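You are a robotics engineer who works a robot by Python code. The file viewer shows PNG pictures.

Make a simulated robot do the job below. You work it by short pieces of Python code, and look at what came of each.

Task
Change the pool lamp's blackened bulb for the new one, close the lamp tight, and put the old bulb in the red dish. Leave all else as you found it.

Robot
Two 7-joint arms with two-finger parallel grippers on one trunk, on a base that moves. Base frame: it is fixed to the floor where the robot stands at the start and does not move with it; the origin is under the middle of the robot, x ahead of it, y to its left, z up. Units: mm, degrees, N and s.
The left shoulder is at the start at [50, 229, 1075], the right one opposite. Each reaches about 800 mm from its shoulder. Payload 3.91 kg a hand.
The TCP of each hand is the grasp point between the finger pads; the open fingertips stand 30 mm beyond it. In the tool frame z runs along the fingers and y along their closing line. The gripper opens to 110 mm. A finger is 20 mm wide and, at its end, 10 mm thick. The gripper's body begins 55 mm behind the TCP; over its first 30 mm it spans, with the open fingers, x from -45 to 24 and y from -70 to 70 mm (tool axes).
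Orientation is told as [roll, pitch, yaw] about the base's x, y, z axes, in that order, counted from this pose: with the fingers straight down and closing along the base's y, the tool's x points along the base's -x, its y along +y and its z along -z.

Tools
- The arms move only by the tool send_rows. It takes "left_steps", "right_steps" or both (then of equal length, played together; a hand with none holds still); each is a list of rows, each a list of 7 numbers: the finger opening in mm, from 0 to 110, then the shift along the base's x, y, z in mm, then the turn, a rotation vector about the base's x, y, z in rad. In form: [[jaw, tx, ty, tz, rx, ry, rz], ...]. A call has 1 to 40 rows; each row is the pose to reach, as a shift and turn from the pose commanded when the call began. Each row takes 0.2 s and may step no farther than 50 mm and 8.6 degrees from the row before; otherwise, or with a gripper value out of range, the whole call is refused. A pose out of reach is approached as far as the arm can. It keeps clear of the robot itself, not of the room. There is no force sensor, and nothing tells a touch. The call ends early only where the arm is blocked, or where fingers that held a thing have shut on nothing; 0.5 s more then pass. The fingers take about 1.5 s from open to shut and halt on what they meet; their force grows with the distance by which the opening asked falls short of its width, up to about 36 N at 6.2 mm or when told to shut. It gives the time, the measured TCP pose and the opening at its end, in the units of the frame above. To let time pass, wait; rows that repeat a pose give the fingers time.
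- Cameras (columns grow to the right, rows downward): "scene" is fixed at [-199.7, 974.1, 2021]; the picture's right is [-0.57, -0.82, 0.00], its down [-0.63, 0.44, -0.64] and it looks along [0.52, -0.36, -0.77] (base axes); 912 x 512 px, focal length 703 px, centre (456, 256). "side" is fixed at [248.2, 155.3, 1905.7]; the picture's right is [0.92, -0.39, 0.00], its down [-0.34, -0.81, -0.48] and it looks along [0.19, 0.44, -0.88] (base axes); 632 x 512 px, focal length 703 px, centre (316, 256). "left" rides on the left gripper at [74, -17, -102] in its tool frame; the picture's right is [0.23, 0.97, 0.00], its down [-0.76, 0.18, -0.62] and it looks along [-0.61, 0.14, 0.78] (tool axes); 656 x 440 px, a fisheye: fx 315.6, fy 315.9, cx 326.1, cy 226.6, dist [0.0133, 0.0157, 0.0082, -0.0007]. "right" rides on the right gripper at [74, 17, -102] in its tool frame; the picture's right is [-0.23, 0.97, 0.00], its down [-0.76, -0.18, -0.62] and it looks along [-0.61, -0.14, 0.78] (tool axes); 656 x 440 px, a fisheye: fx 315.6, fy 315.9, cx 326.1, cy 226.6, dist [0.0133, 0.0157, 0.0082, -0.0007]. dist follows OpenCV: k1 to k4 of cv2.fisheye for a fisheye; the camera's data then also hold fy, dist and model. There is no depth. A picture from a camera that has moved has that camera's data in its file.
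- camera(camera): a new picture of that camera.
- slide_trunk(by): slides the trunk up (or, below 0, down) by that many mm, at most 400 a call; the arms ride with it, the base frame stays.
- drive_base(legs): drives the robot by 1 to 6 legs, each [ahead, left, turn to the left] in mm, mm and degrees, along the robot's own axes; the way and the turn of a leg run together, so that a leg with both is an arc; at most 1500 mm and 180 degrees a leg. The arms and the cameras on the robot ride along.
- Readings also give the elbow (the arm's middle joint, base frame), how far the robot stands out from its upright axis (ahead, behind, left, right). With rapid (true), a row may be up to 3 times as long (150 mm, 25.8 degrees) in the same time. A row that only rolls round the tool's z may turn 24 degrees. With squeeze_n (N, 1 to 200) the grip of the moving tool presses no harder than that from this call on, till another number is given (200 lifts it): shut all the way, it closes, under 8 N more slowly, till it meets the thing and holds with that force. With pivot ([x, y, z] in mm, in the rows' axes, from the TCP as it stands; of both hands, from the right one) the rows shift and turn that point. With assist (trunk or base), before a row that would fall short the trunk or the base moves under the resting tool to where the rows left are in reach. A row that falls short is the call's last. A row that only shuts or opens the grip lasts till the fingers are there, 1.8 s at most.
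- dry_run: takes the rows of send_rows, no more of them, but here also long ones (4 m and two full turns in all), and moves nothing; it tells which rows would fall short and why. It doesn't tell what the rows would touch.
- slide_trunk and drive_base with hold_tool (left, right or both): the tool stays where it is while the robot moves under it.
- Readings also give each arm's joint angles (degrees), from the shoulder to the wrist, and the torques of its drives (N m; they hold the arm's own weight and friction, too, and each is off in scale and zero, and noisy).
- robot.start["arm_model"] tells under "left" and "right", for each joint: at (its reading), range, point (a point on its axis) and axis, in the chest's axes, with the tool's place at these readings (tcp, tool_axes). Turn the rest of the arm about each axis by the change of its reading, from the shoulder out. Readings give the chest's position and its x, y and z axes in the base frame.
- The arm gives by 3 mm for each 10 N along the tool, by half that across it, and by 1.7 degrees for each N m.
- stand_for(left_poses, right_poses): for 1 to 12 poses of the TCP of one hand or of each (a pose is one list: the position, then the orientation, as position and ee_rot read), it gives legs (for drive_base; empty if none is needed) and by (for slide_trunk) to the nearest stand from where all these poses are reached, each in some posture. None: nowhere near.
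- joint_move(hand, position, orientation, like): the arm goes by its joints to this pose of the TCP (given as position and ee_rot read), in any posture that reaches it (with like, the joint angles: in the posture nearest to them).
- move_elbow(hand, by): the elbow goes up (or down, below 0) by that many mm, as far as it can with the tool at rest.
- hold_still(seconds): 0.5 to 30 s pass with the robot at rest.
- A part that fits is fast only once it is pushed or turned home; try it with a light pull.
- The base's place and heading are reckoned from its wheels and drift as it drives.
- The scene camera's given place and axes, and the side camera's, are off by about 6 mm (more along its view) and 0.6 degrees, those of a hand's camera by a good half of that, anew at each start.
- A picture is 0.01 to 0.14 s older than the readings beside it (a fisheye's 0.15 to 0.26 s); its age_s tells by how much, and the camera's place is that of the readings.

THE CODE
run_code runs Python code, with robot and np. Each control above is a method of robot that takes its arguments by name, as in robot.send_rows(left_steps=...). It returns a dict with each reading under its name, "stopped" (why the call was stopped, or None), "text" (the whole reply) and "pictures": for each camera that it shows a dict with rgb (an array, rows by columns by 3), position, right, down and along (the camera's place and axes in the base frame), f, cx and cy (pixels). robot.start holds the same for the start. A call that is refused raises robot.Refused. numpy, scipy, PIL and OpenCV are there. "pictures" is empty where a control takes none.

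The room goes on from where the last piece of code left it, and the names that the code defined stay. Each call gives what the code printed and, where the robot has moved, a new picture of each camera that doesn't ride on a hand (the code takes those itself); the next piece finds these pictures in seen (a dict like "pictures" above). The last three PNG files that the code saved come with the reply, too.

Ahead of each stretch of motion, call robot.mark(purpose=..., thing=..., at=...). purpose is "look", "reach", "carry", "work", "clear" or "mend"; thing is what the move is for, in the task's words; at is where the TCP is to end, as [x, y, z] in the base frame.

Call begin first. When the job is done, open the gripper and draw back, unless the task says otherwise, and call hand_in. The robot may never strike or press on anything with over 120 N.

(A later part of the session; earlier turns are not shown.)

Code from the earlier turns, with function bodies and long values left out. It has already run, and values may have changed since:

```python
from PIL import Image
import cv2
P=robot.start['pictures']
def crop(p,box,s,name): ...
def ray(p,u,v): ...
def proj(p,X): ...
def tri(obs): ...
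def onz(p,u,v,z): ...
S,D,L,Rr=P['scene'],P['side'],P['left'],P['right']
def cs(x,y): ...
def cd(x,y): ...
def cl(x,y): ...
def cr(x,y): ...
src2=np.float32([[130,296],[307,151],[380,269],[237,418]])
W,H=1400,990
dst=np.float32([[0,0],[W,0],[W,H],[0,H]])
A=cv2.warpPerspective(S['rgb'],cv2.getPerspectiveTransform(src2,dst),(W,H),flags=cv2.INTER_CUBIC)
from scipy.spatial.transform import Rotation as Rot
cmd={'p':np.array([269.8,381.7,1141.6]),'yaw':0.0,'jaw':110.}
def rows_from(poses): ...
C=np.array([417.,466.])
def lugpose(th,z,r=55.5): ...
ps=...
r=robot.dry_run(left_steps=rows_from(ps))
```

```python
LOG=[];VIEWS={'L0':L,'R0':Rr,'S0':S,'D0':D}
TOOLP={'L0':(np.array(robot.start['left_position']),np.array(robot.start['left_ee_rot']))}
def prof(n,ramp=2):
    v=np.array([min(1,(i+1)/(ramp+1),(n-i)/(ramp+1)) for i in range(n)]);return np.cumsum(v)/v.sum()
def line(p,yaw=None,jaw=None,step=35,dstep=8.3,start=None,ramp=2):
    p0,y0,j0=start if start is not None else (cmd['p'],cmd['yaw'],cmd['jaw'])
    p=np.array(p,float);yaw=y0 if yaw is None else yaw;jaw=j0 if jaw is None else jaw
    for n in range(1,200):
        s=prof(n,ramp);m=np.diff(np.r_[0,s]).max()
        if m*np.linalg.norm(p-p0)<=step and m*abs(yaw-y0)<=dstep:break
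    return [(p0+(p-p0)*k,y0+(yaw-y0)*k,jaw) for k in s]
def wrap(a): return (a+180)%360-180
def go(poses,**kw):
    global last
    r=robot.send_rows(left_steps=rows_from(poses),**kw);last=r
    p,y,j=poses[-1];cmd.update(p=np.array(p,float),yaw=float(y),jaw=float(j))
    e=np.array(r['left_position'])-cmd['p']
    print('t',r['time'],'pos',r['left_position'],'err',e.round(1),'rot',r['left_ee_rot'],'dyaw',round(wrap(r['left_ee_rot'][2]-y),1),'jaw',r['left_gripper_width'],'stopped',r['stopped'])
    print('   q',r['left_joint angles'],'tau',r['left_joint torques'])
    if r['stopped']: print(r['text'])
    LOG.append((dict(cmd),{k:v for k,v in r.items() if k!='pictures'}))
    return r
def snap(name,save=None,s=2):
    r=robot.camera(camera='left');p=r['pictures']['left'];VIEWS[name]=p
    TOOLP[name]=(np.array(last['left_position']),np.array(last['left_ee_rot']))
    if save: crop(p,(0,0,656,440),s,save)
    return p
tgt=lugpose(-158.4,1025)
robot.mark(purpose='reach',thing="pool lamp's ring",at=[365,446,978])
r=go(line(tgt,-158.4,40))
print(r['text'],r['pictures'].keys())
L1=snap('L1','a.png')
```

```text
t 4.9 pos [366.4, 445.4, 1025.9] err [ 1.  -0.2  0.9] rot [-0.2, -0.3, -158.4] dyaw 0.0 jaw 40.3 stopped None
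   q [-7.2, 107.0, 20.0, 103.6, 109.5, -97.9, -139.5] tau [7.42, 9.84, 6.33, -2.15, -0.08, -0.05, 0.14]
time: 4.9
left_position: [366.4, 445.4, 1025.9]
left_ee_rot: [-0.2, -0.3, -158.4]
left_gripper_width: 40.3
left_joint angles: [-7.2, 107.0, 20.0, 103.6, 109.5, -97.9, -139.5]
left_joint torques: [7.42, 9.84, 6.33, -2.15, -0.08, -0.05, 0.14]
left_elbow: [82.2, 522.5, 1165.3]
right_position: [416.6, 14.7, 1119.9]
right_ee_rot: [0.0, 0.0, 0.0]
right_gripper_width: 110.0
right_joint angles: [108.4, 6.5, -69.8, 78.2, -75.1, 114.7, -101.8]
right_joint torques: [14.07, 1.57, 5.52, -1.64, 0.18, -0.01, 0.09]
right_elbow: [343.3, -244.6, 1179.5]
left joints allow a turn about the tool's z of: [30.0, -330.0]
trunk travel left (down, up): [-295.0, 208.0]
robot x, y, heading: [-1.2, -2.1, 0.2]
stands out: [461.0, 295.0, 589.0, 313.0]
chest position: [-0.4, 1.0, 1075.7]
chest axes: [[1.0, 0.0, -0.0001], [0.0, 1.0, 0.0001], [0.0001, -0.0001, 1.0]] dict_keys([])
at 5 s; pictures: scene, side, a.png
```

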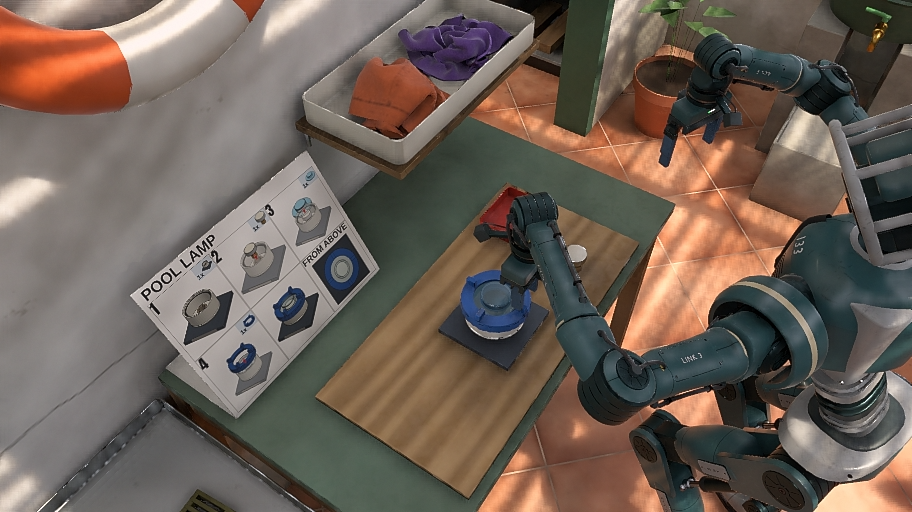

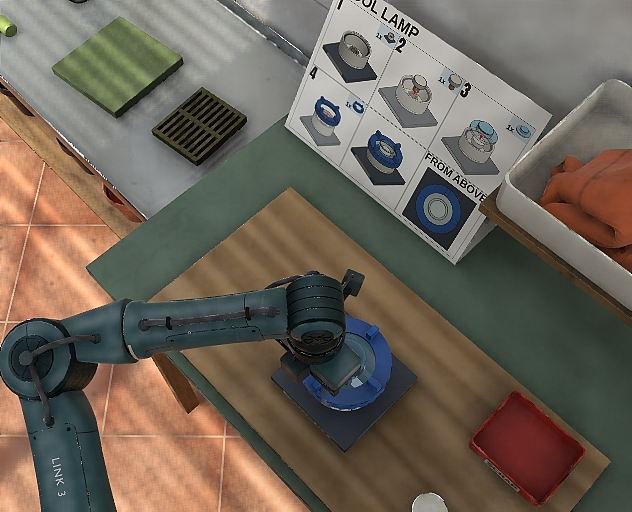

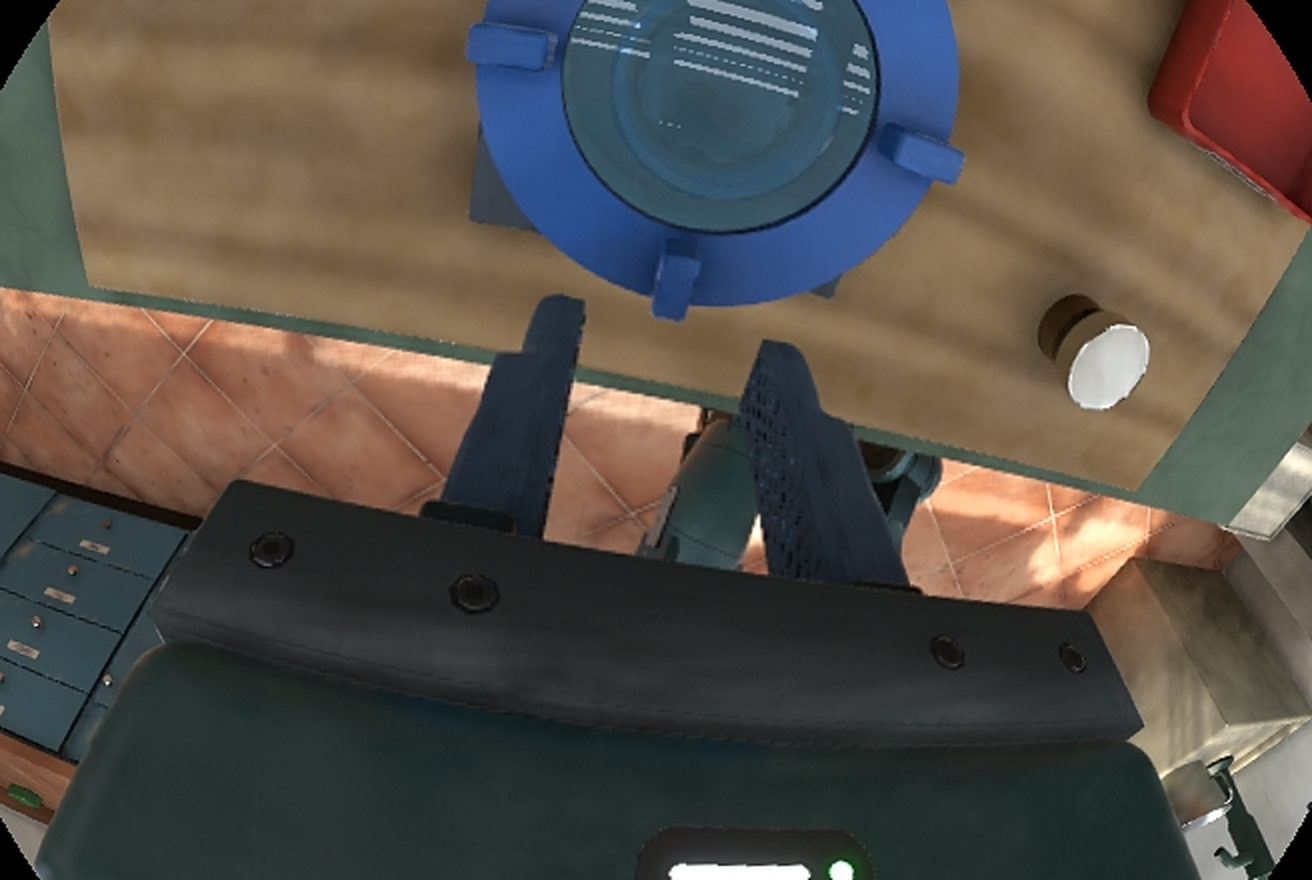

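```python
VIEWS['S1']=seen['scene'];VIEWS['D1']=seen['side']
def mosaic(items,name,h=12,s=10,cols=5):
    T=[]
    for v,u,w,lab in items:
        im=VIEWS[v]['rgb'];M=np.float32([[1/s,0,u-h],[0,1/s,w-h]])
        t=cv2.warpAffine(im,M,(2*h*s,2*h*s),flags=cv2.INTER_CUBIC|cv2.WARP_INVERSE_MAP)
        t=np.clip((t/255.)**0.75*255,0,255).astype(np.uint8).copy()
        c=h*s
        cv2.circle(t,(c,c),2,(255,255,0),-1)
        for k in range(-10,11,5):
            cv2.line(t,(c+k*s,0),(c+k*s,6),(255,255,255),1);cv2.line(t,(0,c+k*s),(6,c+k*s),(255,255,255),1)
        cv2.putText(t,f'{v} {lab}',(8,2*c-8),0,0.5,(255,255,255),1);T.append(t)
    while len(T)%cols:T.append(np.zeros_like(T[0]))
    Image.fromarray(np.vstack([np.hstack(T[i:i+cols]) for i in range(0,len(T),cols)])).save(name)
PT={
'bnl':{'S1':(469,497),'D0':(141,308),'L0':(574,80.5),'L1':(44,143)},
'bfl':{'S1':(317,397),'D0':(290,187),'L0':(530.5,257.5)},
'bfr':{'S0':(507,183),'D0':(610,461)},
'bnr':{'S1':(638,245),'L0':(110,145),'R0':(378,66),'L1':(568,245)},
'pnr':{'S0':(549,310.5),'D0':(344.5,450),'L0':(297,155),'R0':(596.5,21),'L1':(415.5,148.5)},
'pnl':{'S0':(507,367),'D1':(271,377),'L0':(420,140),'L1':(234.5,110)},
'pfl':{'S0':(438,329),'D0':(343.5,309.5)},
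'pfr':{'D0':(417,377),'R0':(613,123.5)},
'tnr':{'S1':(675,205),'L0':(47,156),'R0':(258,130)},
'tnl':{'D0':(86,267),'L0':(632,74)},
}
items=[(v,u,w,k) for k,o in PT.items() for v,(u,w) in o.items()]
mosaic(items[:20],'a.png');mosaic(items[20:],'b.png')
crop(L1,(220,0,500,220),5,'c.png')
```

```text
at 5 s; pictures: a.png, b.png, c.png
```

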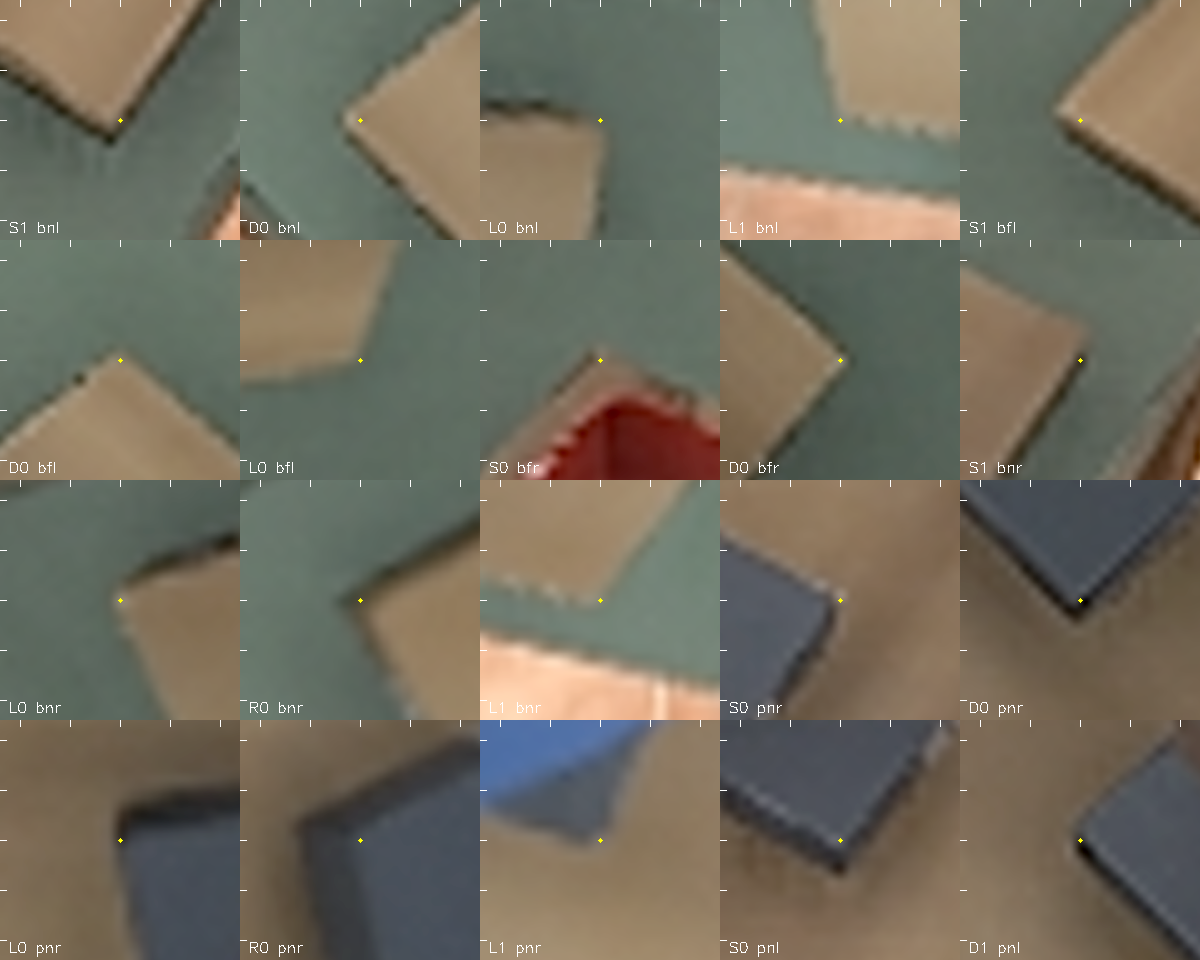

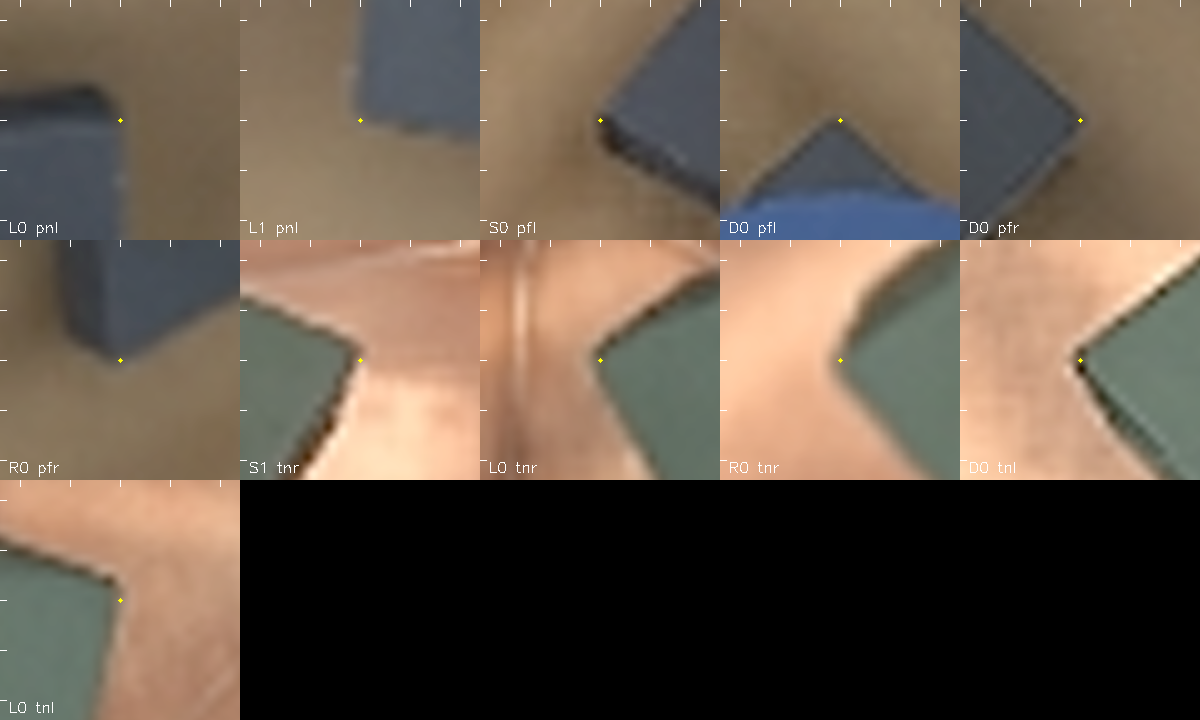

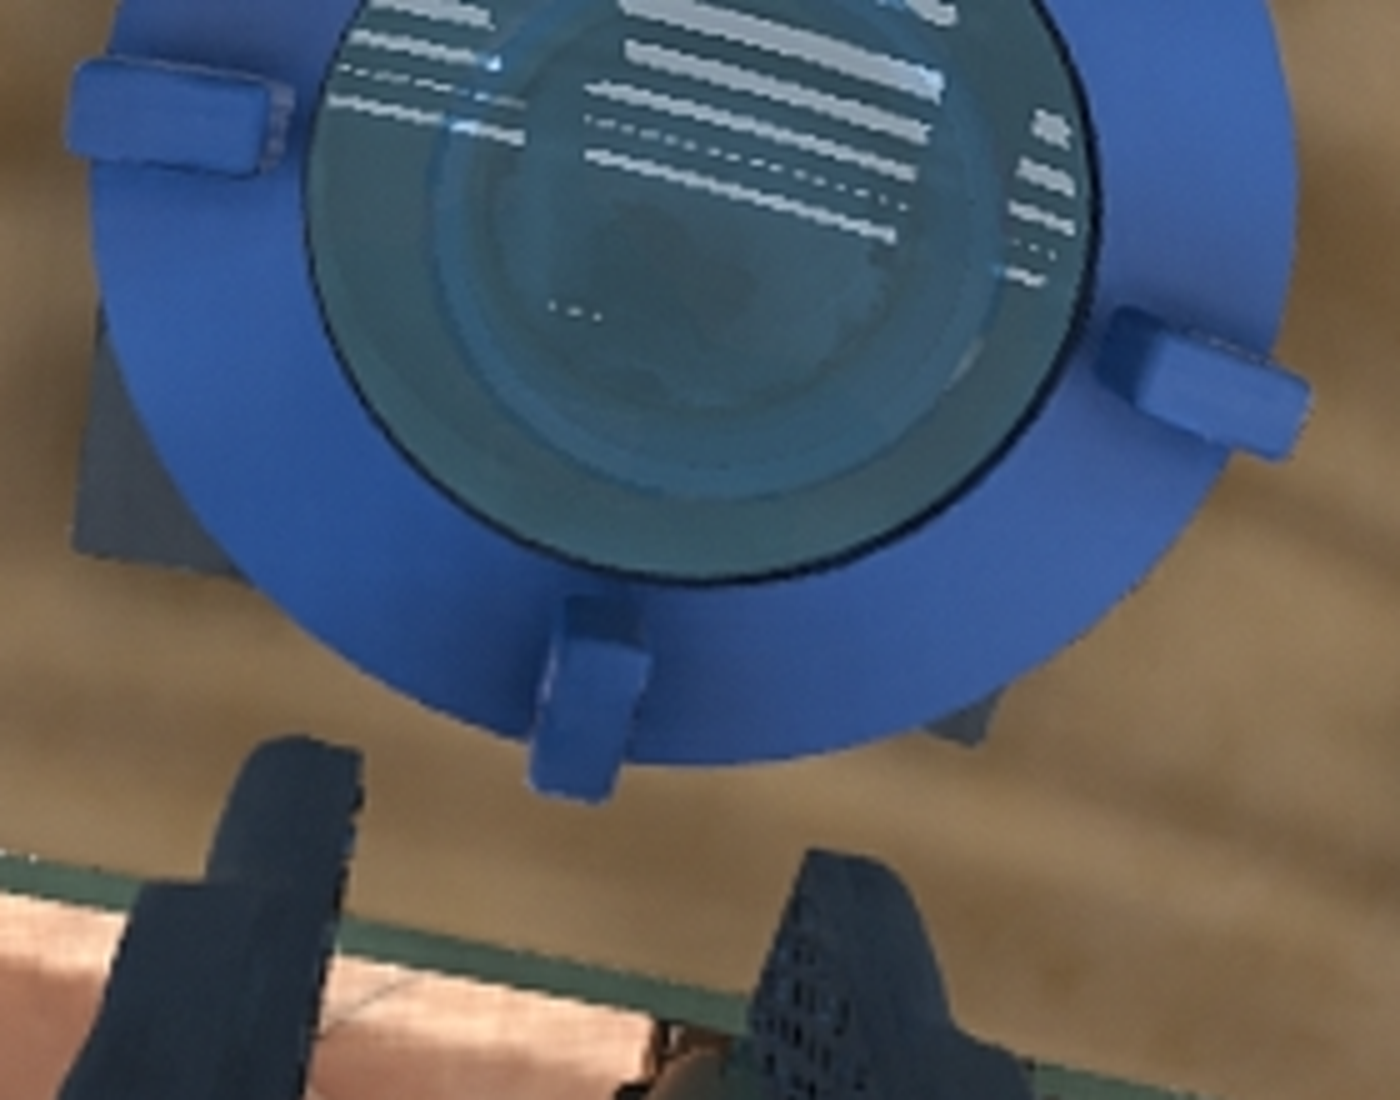

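```python
from scipy.optimize import least_squares
PT={
'bnl':{'S1':(468,497.7),'D0':(139.5,307.6),'L0':(574.6,80.3),'L1':(43.7,142.7)},
'bfl':{'S1':(314.7,396),'D0':(290,186.2),'L0':(530.3,257.6)},
'bfr':{'S0':(506.8,181.5),'D0':(610.7,460.8)},
'bnr':{'S1':(639,242),'L0':(109.5,144.3),'R0':(378,66.7),'L1':(567.5,245.7)},
'pnr':{'S0':(548.7,310.2),'D0':(344.3,449.8),'L0':(297,154.6),'R0':(596,21.2),'L1':(415.1,149.3)},
'pnl':{'S0':(507,367.2),'D1':(270.6,376.6),'L0':(420.2,139.7),'L1':(234,109.9)},
'pfl':{'S0':(438,328.6),'D0':(343.2,309.2)},
'pfr':{'D0':(417.3,376.7),'R0':(612.7,124)},
'tnr':{'S1':(675.2,203.6),'L0':(46,156),'R0':(257.5,130.5)},
'tnl':{'D0':(85.6,266.7),'L0':(632,72.5)},
}
def cc(x0,y0,s): return lambda x,y:(x0+(x+.5)/s-.5,y0+(y+.5)/s-.5)
f1=cc(220,0,5);f0=cc(280,125,7)
PT['lug0']={'L1':f1(590,722),'L0':f0(620,540),'S0':cs(510,680)[1:],'D0':cd(195,370)[1:]}
PT['lug1']={'L1':f1(1225,398),'L0':f0(320,848),'S0':cs(458,517)[1:],'D0':cd(418,372)[1:]}
PT['lug2']={'L0':f0(658,1034),'S0':cs(256,549)[1:],'D0':cd(412,162)[1:]}
PT['lug3']={'L1':f1(168,118),'L0':f0(965,772),'S0':cs(300,712)[1:],'D0':cd(195,160)[1:]}
CIR={'Ro':{'L1':[f1(*a) for a in[(90,200),(105,310),(150,440),(240,575),(360,675),(480,735),(700,768),(850,750),(1000,688),(1130,590),(1205,495),(1290,290),(1297,170),(1270,10),(120,5)]],
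           'L0':[f0(*a) for a in[(330,920),(420,985),(520,1015),(600,1021),(760,995),(860,940),(940,865),(500,442),(400,500),(310,595),(740,435),(850,490)]]},
     'Ri':{'L1':[f1(*a) for a in[(302,200),(322,330),(400,465),(520,552),(700,589),(850,560),(980,477),(1070,350),(1103,210),(1080,80),(1042,5),(358,5)]],
           'L0':[f0(*a) for a in[(381,760),(420,860),(520,925),(620,939),(750,908),(840,830),(877,720),(830,615),(720,556),(530,572),(430,650)]]}}
FING=[((1,-55),(217.75,136.9)),((-1,-55),(215.4,172.9)),((1,55),(446.4,185.25)),((-1,55),(431.25,214.9)),((1,-20.15),(292.2,149.6)),((1,20.15),(381.4,169.2)),((-1,20.15),(369.2,202.6))]
def toolR(rpy): return Rot.from_euler('xyz',rpy,degrees=True).as_matrix()@np.diag([-1,1,-1.])
def corr(p,d):
    q=dict(p);M=np.c_[p['right'],p['down'],p['along']]
    q['position']=p['position']+M@d[:3];M2=M@Rot.from_rotvec(np.radians(d[3:])).as_matrix()
    q['right'],q['down'],q['along']=M2.T;return q
for n in('L0','L1'):
    p,e=TOOLP[n];print(toolR(e).T@(VIEWS[n]['position']-p),(toolR(e).T@VIEWS[n]['along']).round(4))
names=['cx','cy','ang','pa','pz','bx','by','bang','bw','bl','bz','t1x','t1y','t2x','t2y','tz','Ro','Ri','rz','rl','lz','lang','fw']
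g0=[417,466,22,80,865,445,455,22,167,340,855,430,-40,110,790,850,67,43,945,55,960,-158,10]
def R2(a):a=np.radians(a);return np.array([[np.cos(a),-np.sin(a)],[np.sin(a),np.cos(a)]])
def model(g):
    X={}
    for k,(sx,sy) in {'nl':(-1,1),'nr':(-1,-1),'fl':(1,1),'fr':(1,-1)}.items():
        X['p'+k]=np.r_[np.array([g['cx'],g['cy']])+R2(g['ang'])@[sx*g['pa'],sy*g['pa']],g['pz']]
        X['b'+k]=np.r_[np.array([g['bx'],g['by']])+R2(g['bang'])@[sx*g['bw'],sy*g['bl']],g['bz']]
    X['tnr']=np.array([g['t1x'],g['t1y'],g['tz']]);X['tnl']=np.array([g['t2x'],g['t2y'],g['tz']])
    for i in range(4):X[f'lug{i}']=np.r_[np.array([g['cx'],g['cy']])+R2(g['lang']+90*i)@[g['rl'],0],g['lz']]
    return X
def res(x,verbose=False):
    d={k:x[6*i:6*i+6] for i,k in enumerate('LRSD')};g=dict(zip(names,x[24:]));X=model(g)
    V={n:corr(p,d[n[0]]) for n,p in VIEWS.items()};out=[]
    for k,o in PT.items():
        for v,uv in o.items():
            e=proj(V[v],X[k])[0]-uv;out+=list(e/0.5)
            if verbose and np.abs(e).max()>0.7:print(k,v,e.round(1))
    for k,o in CIR.items():
        for v,pts in o.items():
            for uv in pts:
                Q=onz(V[v],*uv,g['rz']);e=(np.hypot(Q[0]-g['cx'],Q[1]-g['cy'])-g[k])*315/np.linalg.norm(Q-V[v]['position']);out.append(e/0.6)
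    p,e=TOOLP['L0']
    for (sx,y),uv in FING:
        er=proj(V['L0'],p+toolR(e)@[sx*g['fw'],y,30])[0]-uv;out+=list(er/1.0)
        if verbose:print('fing',er.round(1))
    for k in 'LRSD':
        s=(3.5,.35) if k in 'LR' else (7,.6);out+=list(d[k][:3]/s[0])+list(d[k][3:]/s[1])
    return np.array(out)
sol=least_squares(res,np.r_[np.zeros(24),g0],loss='soft_l1');res(sol.x,True)
sd=np.sqrt(np.diag(np.linalg.inv(sol.jac.T@sol.jac)))
DC={k:sol.x[6*i:6*i+6] for i,k in enumerate('LRSD')};G=dict(zip(names,sol.x[24:]))
print({k:v.round(2) for k,v in DC.items()});print({k:(round(v,1),round(s,1)) for (k,v),s in zip(G.items(),sd[24:])})
def V(n):return corr(VIEWS[n],DC[n[0]])
```

```text
[  73.          -16.27782444 -101.87174501] [-0.6076  0.1429  0.7813]
[  73.33901071  -17.13905156 -100.92617311] [-0.6074  0.1414  0.7817]
bnl L0 [0.1 1. ]
bnl L1 [0.4 1.3]
pnl D1 [ 0.3 -0.8]
lug3 L1 [-1.   0.2]
fing [0.2 0. ]
fing [0.7 0.3]
fing [ 0.2 -0.1]
fing [0.3 0.5]
fing [1.9 0.7]
fing [-0.6 -0.4]
fing [-0.5 -0.6]
{'L': array([-3.65, -0.1 ,  5.03,  0.37, -0.24, -0.  ]), 'R': array([ 1.43, -0.99, -0.91,  0.11,  0.  ,  0.21]), 'S': array([ 0.24, -5.62,  6.55,  0.18, -0.38, -0.04]), 'D': array([ 2.81,  0.24,  2.59,  0.  , -0.34,  0.23])}
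{'cx': (np.float64(420.8), np.float64(0.3)), 'cy': (np.float64(466.2), np.float64(0.3)), 'ang': (np.float64(21.5), np.float64(0.2)), 'pa': (np.float64(78.8), np.float64(0.3)), 'pz': (np.float64(874.3), np.float64(1.0)), 'bx': (np.float64(446.4), np.float64(0.6)), 'by': (np.float64(455.6), np.float64(0.6)), 'bang': (np.float64(21.6), np.float64(0.2)), 'bw': (np.float64(169.2), np.float64(0.6)), 'bl': (np.float64(339.6), np.float64(1.1)), 'bz': (np.float64(857.5), np.float64(1.2)), 't1x': (np.float64(461.9), np.float64(2.1)), 't1y': (np.float64(-83.3), np.float64(2.7)), 't2x': (np.float64(99.0), np.float64(1.5)), 't2y': (np.float64(825.7), np.float64(2.8)), 'tz': (np.float64(844.4), np.float64(2.6)), 'Ro': (np.float64(65.3), np.float64(0.3)), 'Ri': (np.float64(42.5), np.float64(0.2)), 'rz': (np.float64(949.1), np.float64(0.7)), 'rl': (np.float64(54.7), np.float64(0.3)), 'lz': (np.float64(963.2), np.float64(0.7)), 'lang': (np.float64(-158.5), np.float64(0.2)), 'fw': (np.float64(9.5), np.float64(0.2))}
at 5 s; pictures: none, as the robot has not moved
```

```python
C=np.array([420.4,466.2]);RL=54.7
def lugpose(th,z,r=None,c=None):
    r=RL if r is None else r;c=C if c is None else c
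    return np.array([c[0]+r*np.cos(np.radians(th)),c[1]+r*np.sin(np.radians(th)),z])
t=lugpose(-158.5,980.7)
robot.mark(purpose='reach',thing="pool lamp's ring",at=t.tolist())
ps=line(t,-158.5,26,step=15)
go(ps+[(t,-158.5,26),(t,-158.5,0)])
snap('L2','a.png');
```

```text
t 6.8 pos [369.2, 445.3, 981.4] err [-0.3 -0.9  0.7] rot [-0.2, -0.3, -158.3] dyaw 0.2 jaw 9.1 stopped None
   q [-10.1, 104.1, 17.4, 106.0, 105.3, -93.1, -138.6] tau [7.2, 10.28, 6.86, -1.58, 0.15, 0.03, 0.12]
at 7 s; pictures: scene, side, a.png
```

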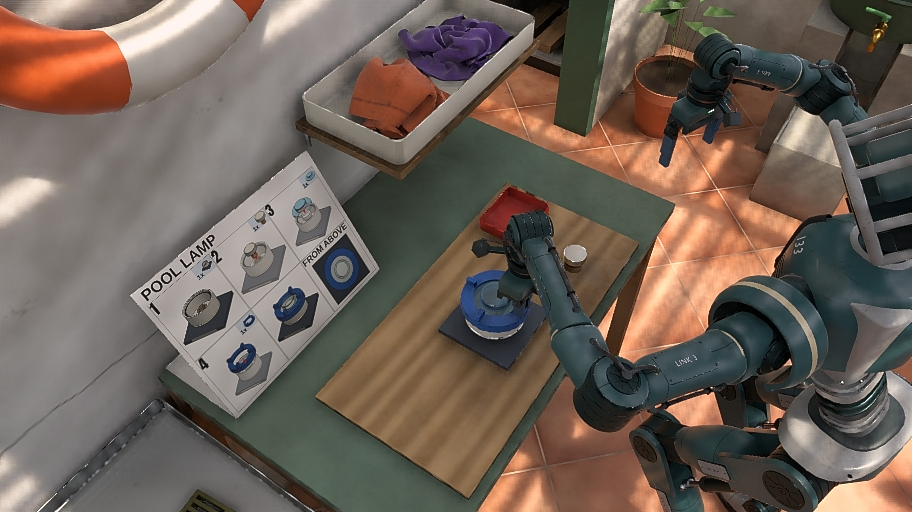

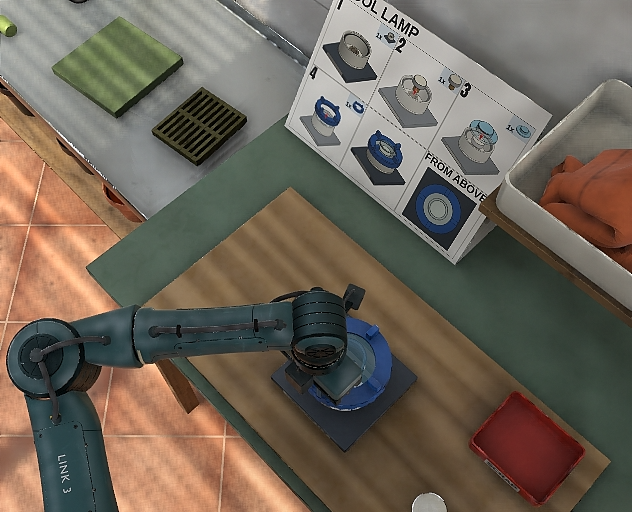

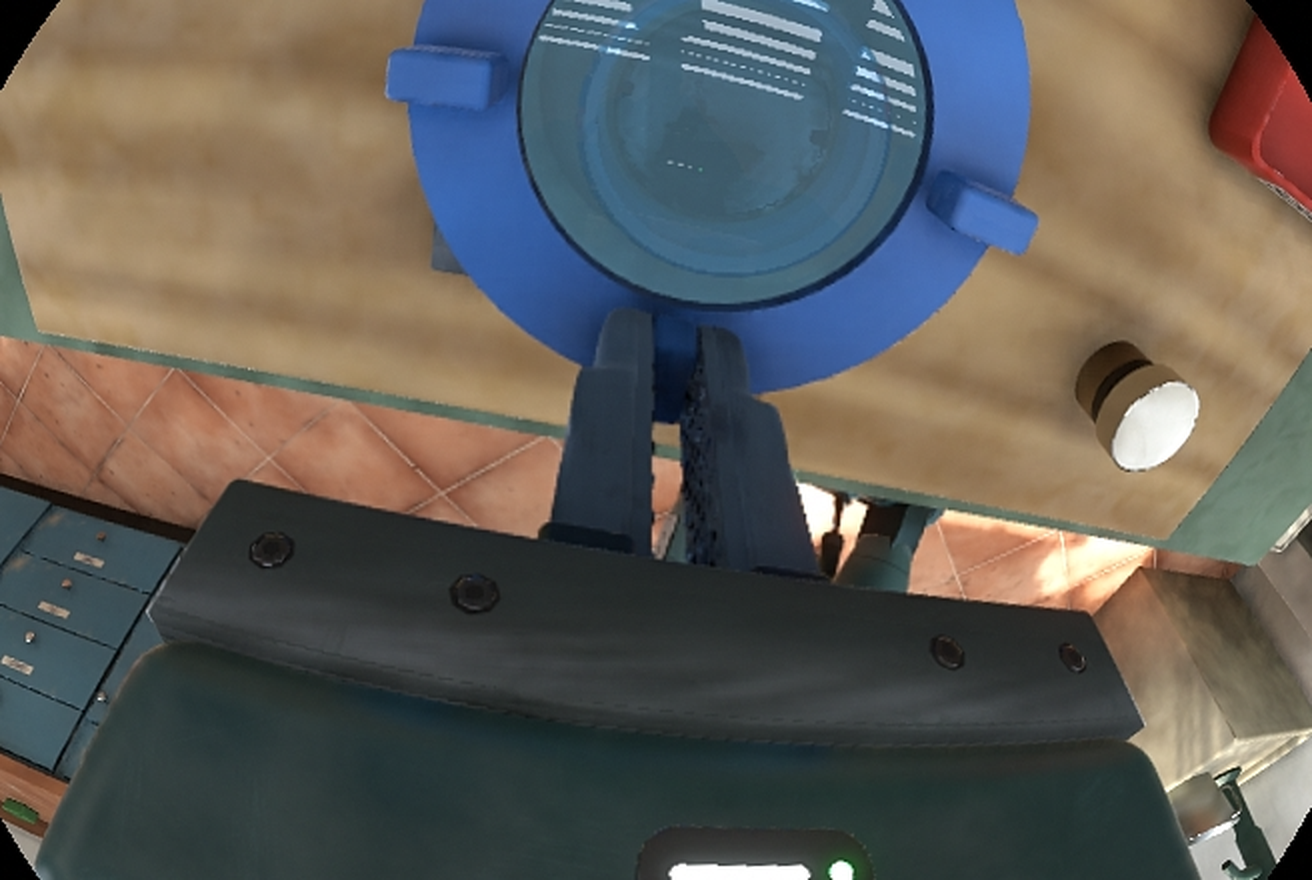

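```python
def arc(th1,z1,dstep=8.3,th0=None,z0=None,jaw=0,ramp=2,off=0):
    th0=cmd['yaw']-off if th0 is None else th0;z0=cmd['p'][2] if z0 is None else z0
    for n in range(1,200):
        s=prof(n,ramp)
        if np.diff(np.r_[0,s]).max()*abs(th1-th0)<=dstep:break
    return [(lugpose(th0+(th1-th0)*k,z0+(z1-z0)*k),th0+(th1-th0)*k+off,jaw) for k in s]
robot.mark(purpose='work',thing="pool lamp's ring",at=lugpose(-134.5,981).tolist())
go(arc(-134.5,981,dstep=5))
snap('L3','a.png');
```

```text
t 8.7 pos [382.5, 427.0, 981.1] err [ 0.4 -0.2  0.1] rot [-0.2, -0.2, -134.7] dyaw -0.2 jaw 9.2 stopped None
   q [-14.7, 110.1, 18.4, 105.8, 109.6, -87.5, -113.6] tau [7.3, 10.2, 6.77, -2.24, 0.15, 0.38, 0.33]
at 9 s; pictures: scene, side, a.png
```

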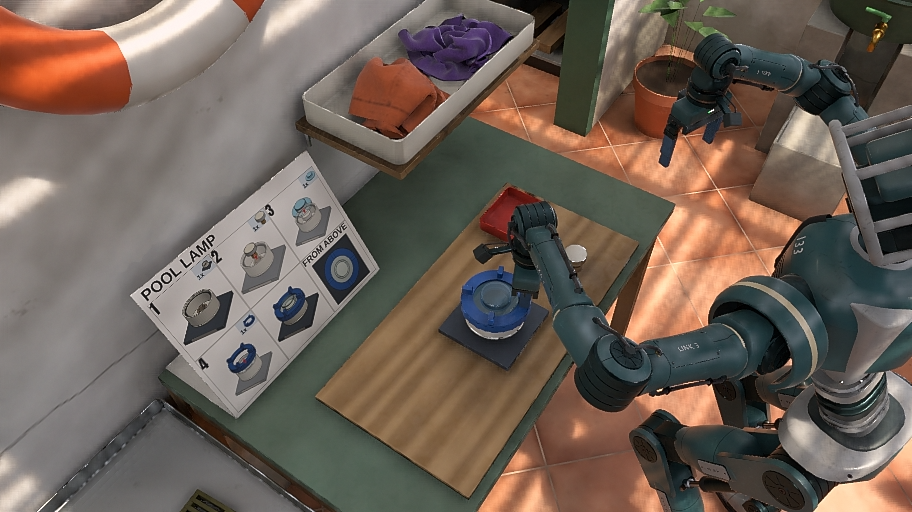

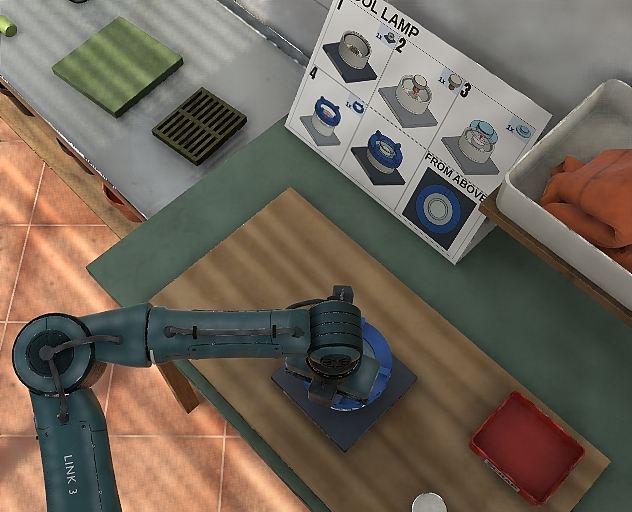

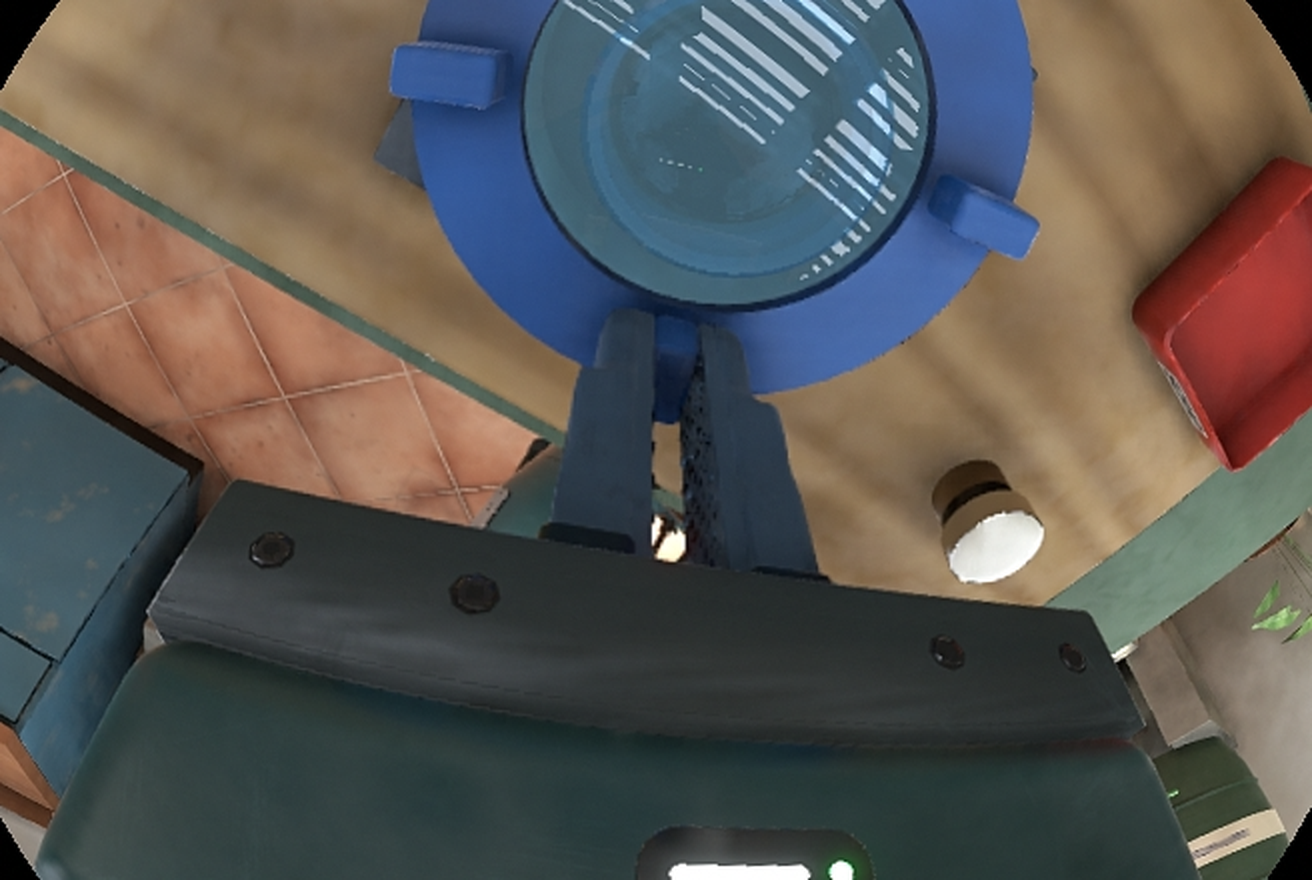

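```python
VIEWS['S3']=seen['scene'];VIEWS['D3']=seen['side']
X=model(G)
items=[]
for a,b in(('S0','D0'),('S3','D3')):
    items+=[(a,*PT['pnl']['S0'],'pnl'),(a,*PT['pfl']['S0'],'pfl'),(b,*PT['pnr']['D0'],'pnr'),(b,*PT['pfr']['D0'],'pfr'),(b if b!='D0' else 'D1',*PT['pnl']['D1'],'pnl')]
items+=[(n,*proj(V(n),X['pnl'])[0],'pnl') for n in('L1','L2','L3')]+[('L3',*proj(V('L3'),X['pfr'])[0],'pfr'),('L2',*proj(V('L2'),X['bnr'])[0],'bnr')]
mosaic(items,'a.png')
crop(VIEWS['L3'],(440,210,550,310),9,'b.png')
```

```text
at 9 s; pictures: a.png, b.png
```

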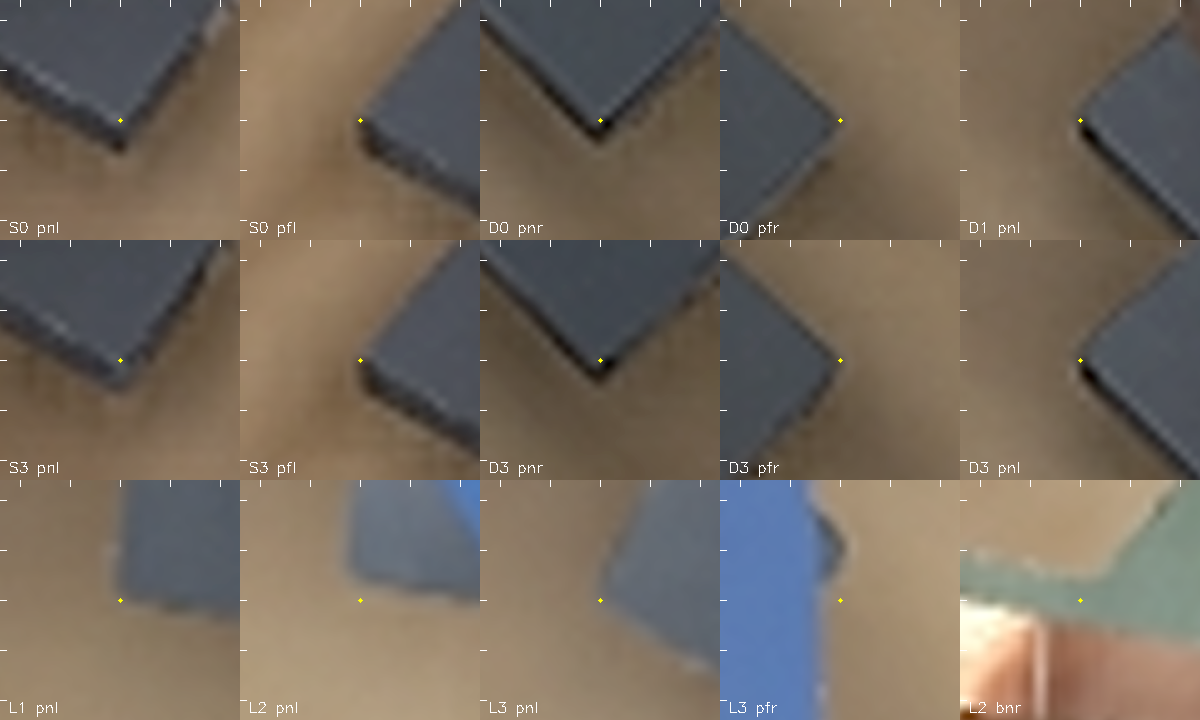

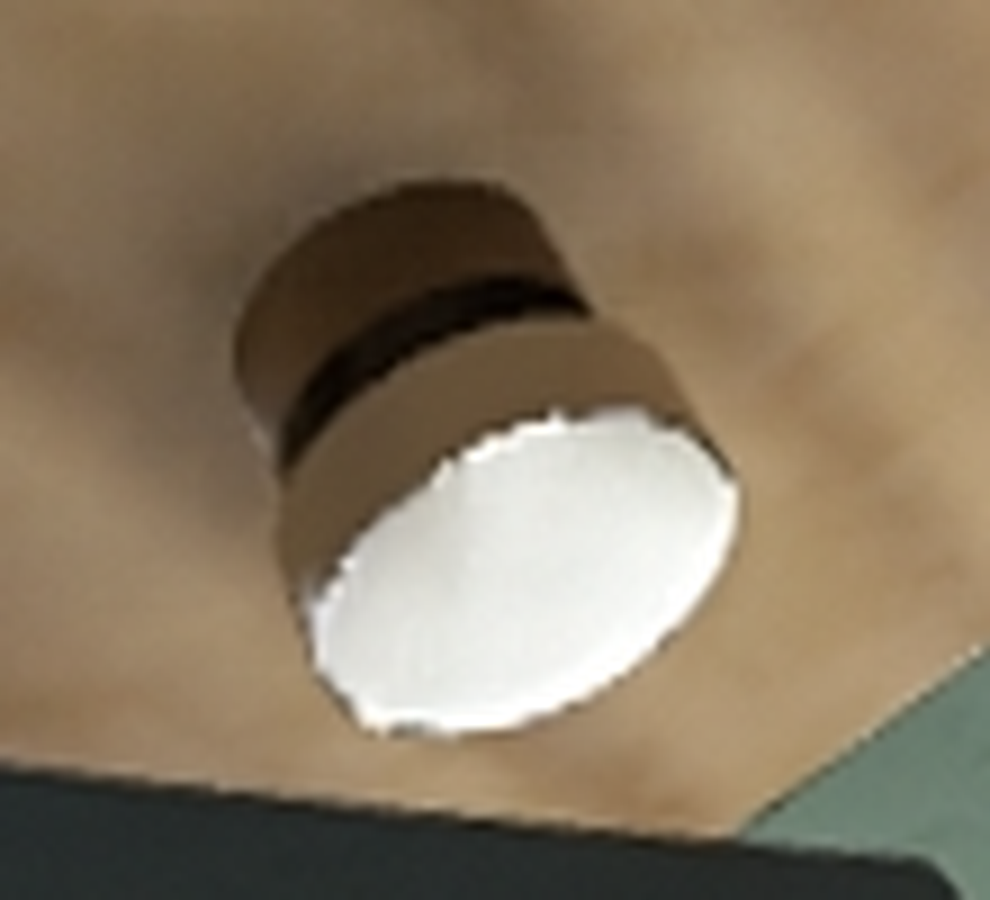

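```python
robot.mark(purpose='work',thing="pool lamp's ring",at=lugpose(-60,983.5).tolist())
go(arc(-60,983.5))
snap('L4','a.png');
```

```text
t 11.2 pos [448.9, 418.8, 981.9] err [ 1.1 -0.  -1.6] rot [-0.2, -0.3, -59.6] dyaw 0.4 jaw 9.1 stopped None
   q [-28.8, 127.2, 19.3, 92.0, 122.8, -75.9, -46.2] tau [12.29, 8.67, 6.05, -4.69, -0.41, -0.28, 0.26]
at 11 s; pictures: scene, side, a.png
```

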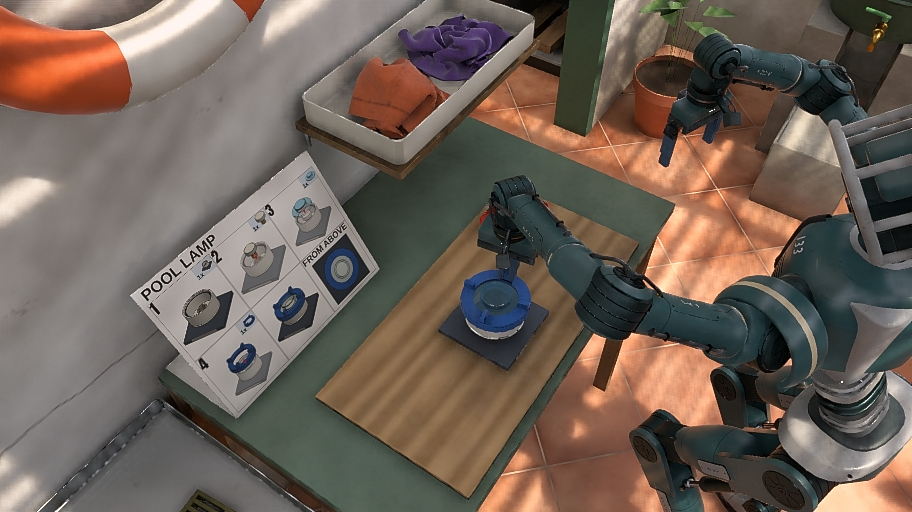

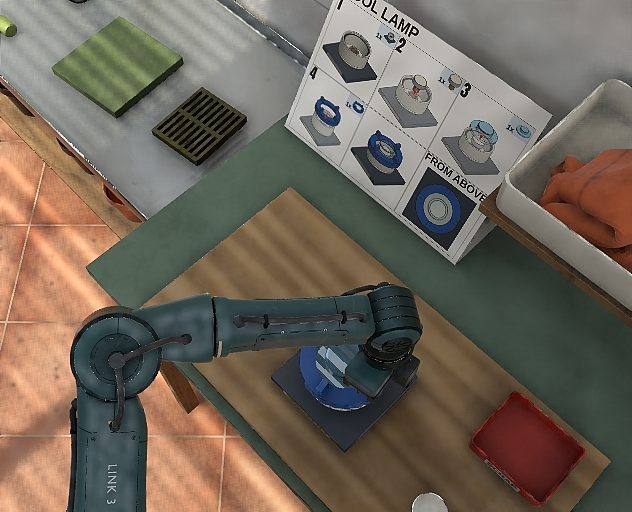

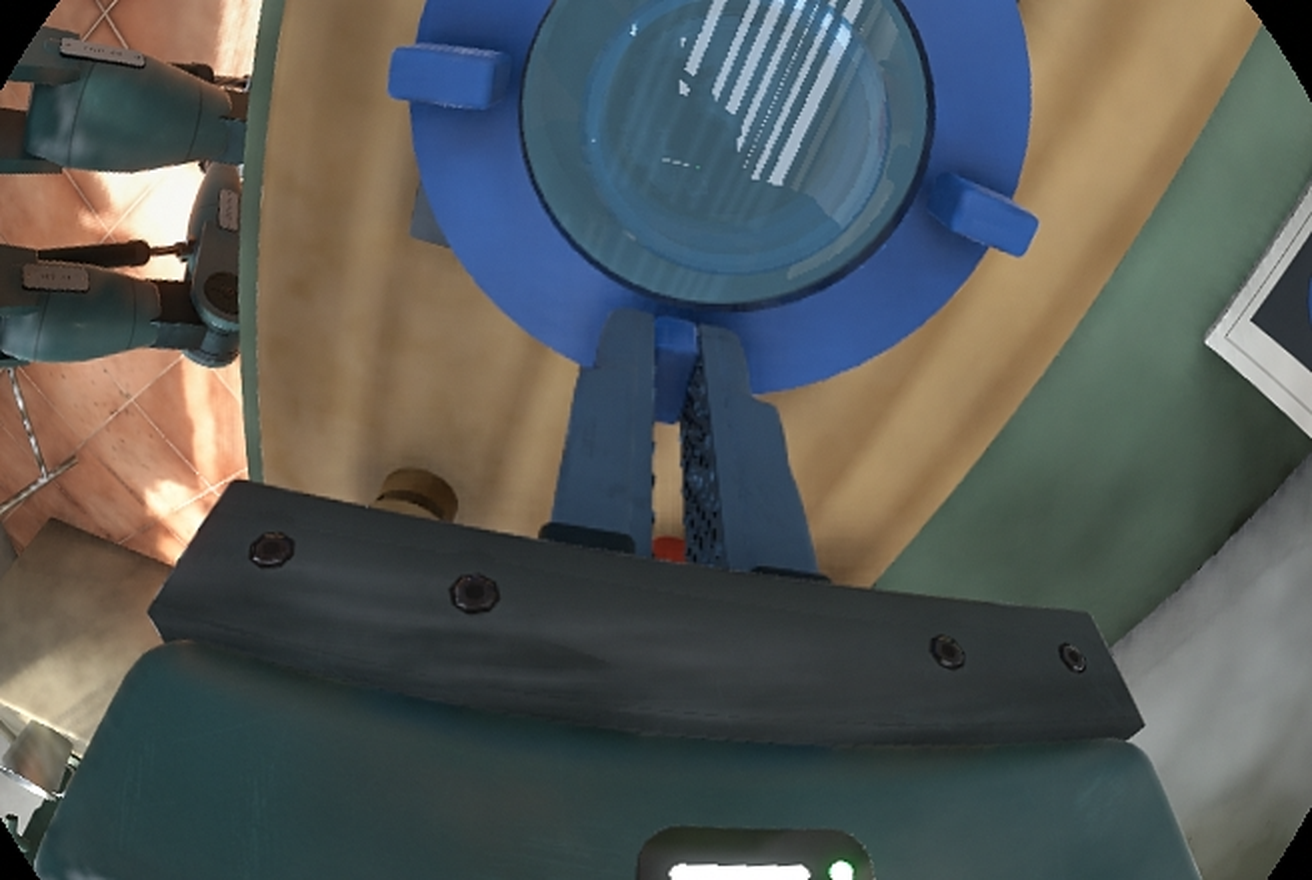

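```python
VIEWS['S4']=seen['scene'];VIEWS['D4']=seen['side']
robot.mark(purpose='work',thing="pool lamp's ring",at=lugpose(40,984.3).tolist())
go(arc(40,984.3))
snap('L5','a.png');
```

```text
t 14.6 pos [463.3, 501.3, 983.5] err [ 1.  -0.1 -0.8] rot [-0.1, -0.2, 40.2] dyaw 0.2 jaw 9.1 stopped None
   q [-30.9, 130.8, 8.9, 76.4, 131.5, -74.5, 35.3] tau [13.0, 9.37, 5.5, -4.16, 0.34, -0.53, 0.23]
at 15 s; pictures: scene, side, a.png
```

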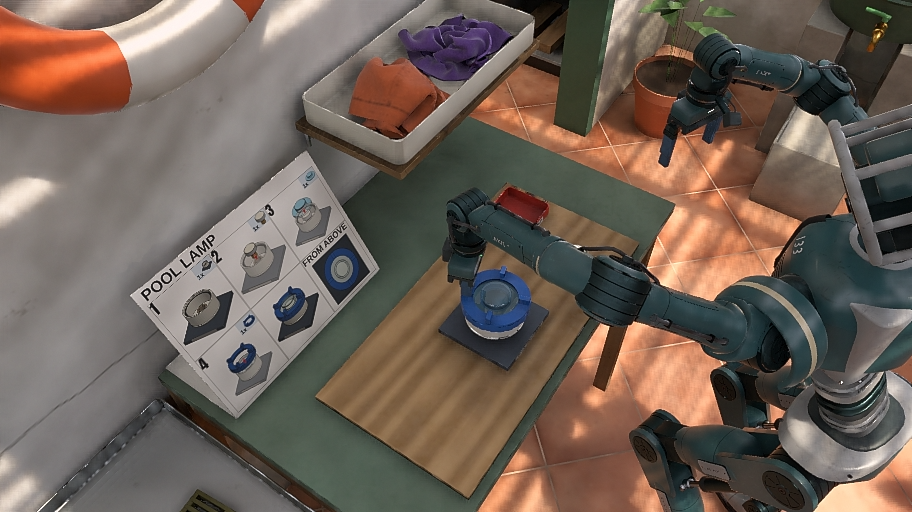

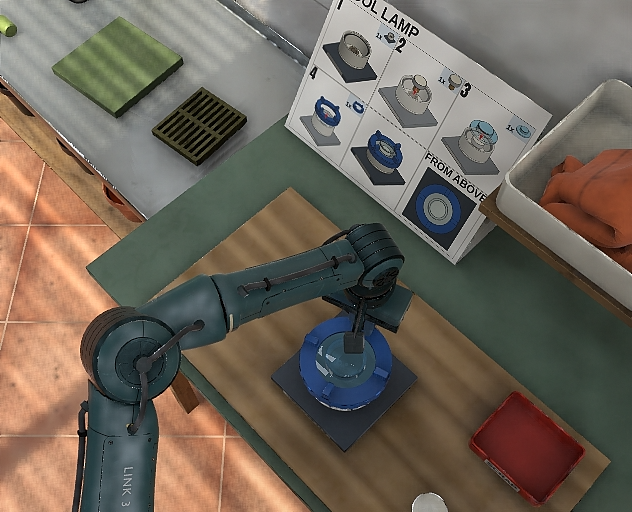

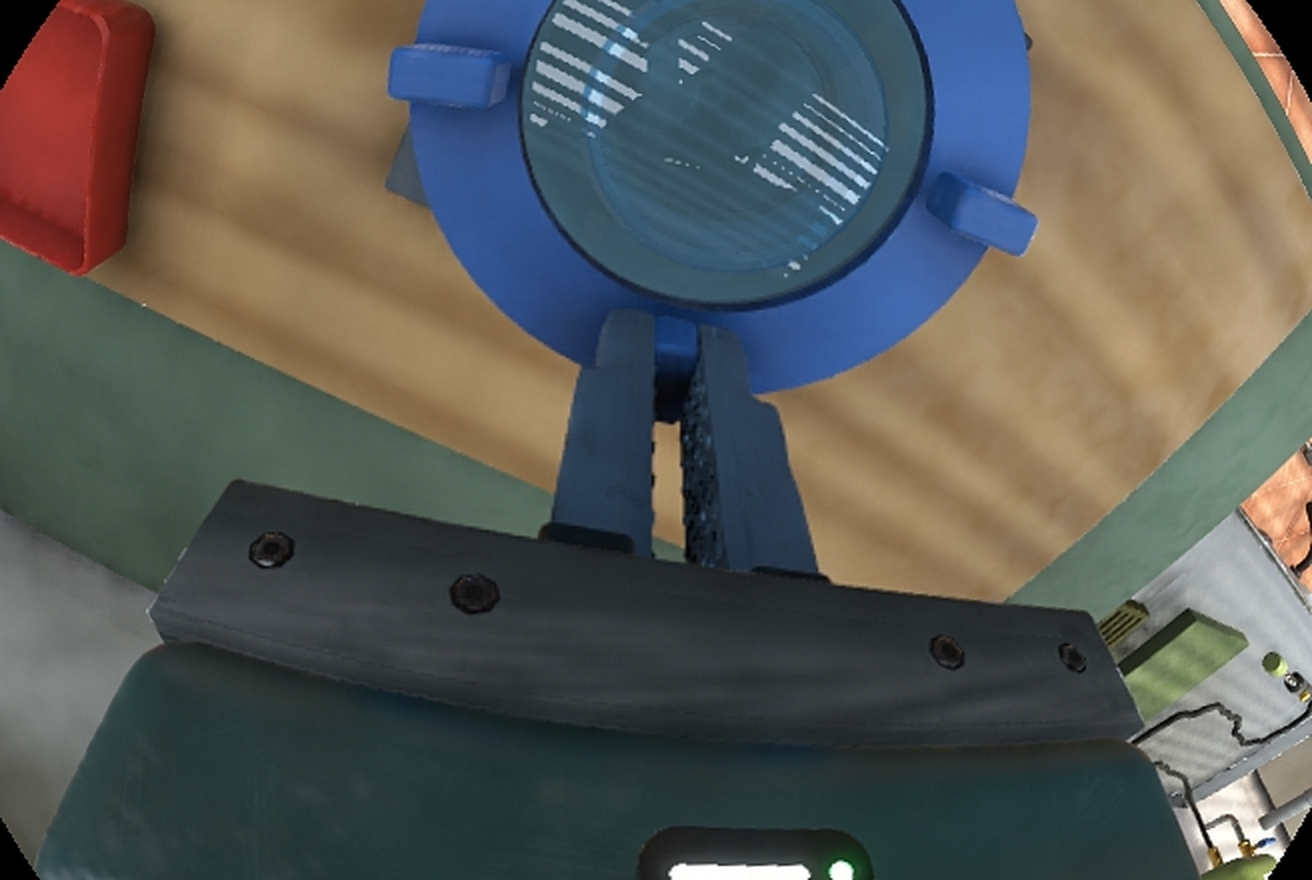

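```python
VIEWS['S5']=seen['scene'];VIEWS['D5']=seen['side']
robot.mark(purpose='work',thing="pool lamp's ring",at=lugpose(153,986.8).tolist())
r=go(arc(153,986.8))
print(r.get("left joints allow a turn about the tool's z of"))
snap('L6','a.png');
```

```text
t 18.1 pos [373.8, 490.1, 985.0] err [ 2.1 -0.9 -1.8] rot [-0.2, -0.3, 153.5] dyaw 0.5 jaw 9.1 stopped None
   q [-6.4, 133.6, -14.7, 99.2, 133.0, -66.7, 150.1] tau [8.74, 11.6, 6.73, -3.84, 0.63, -0.29, 0.1]
[330.0, -30.0]
at 18 s; pictures: scene, side, a.png
```

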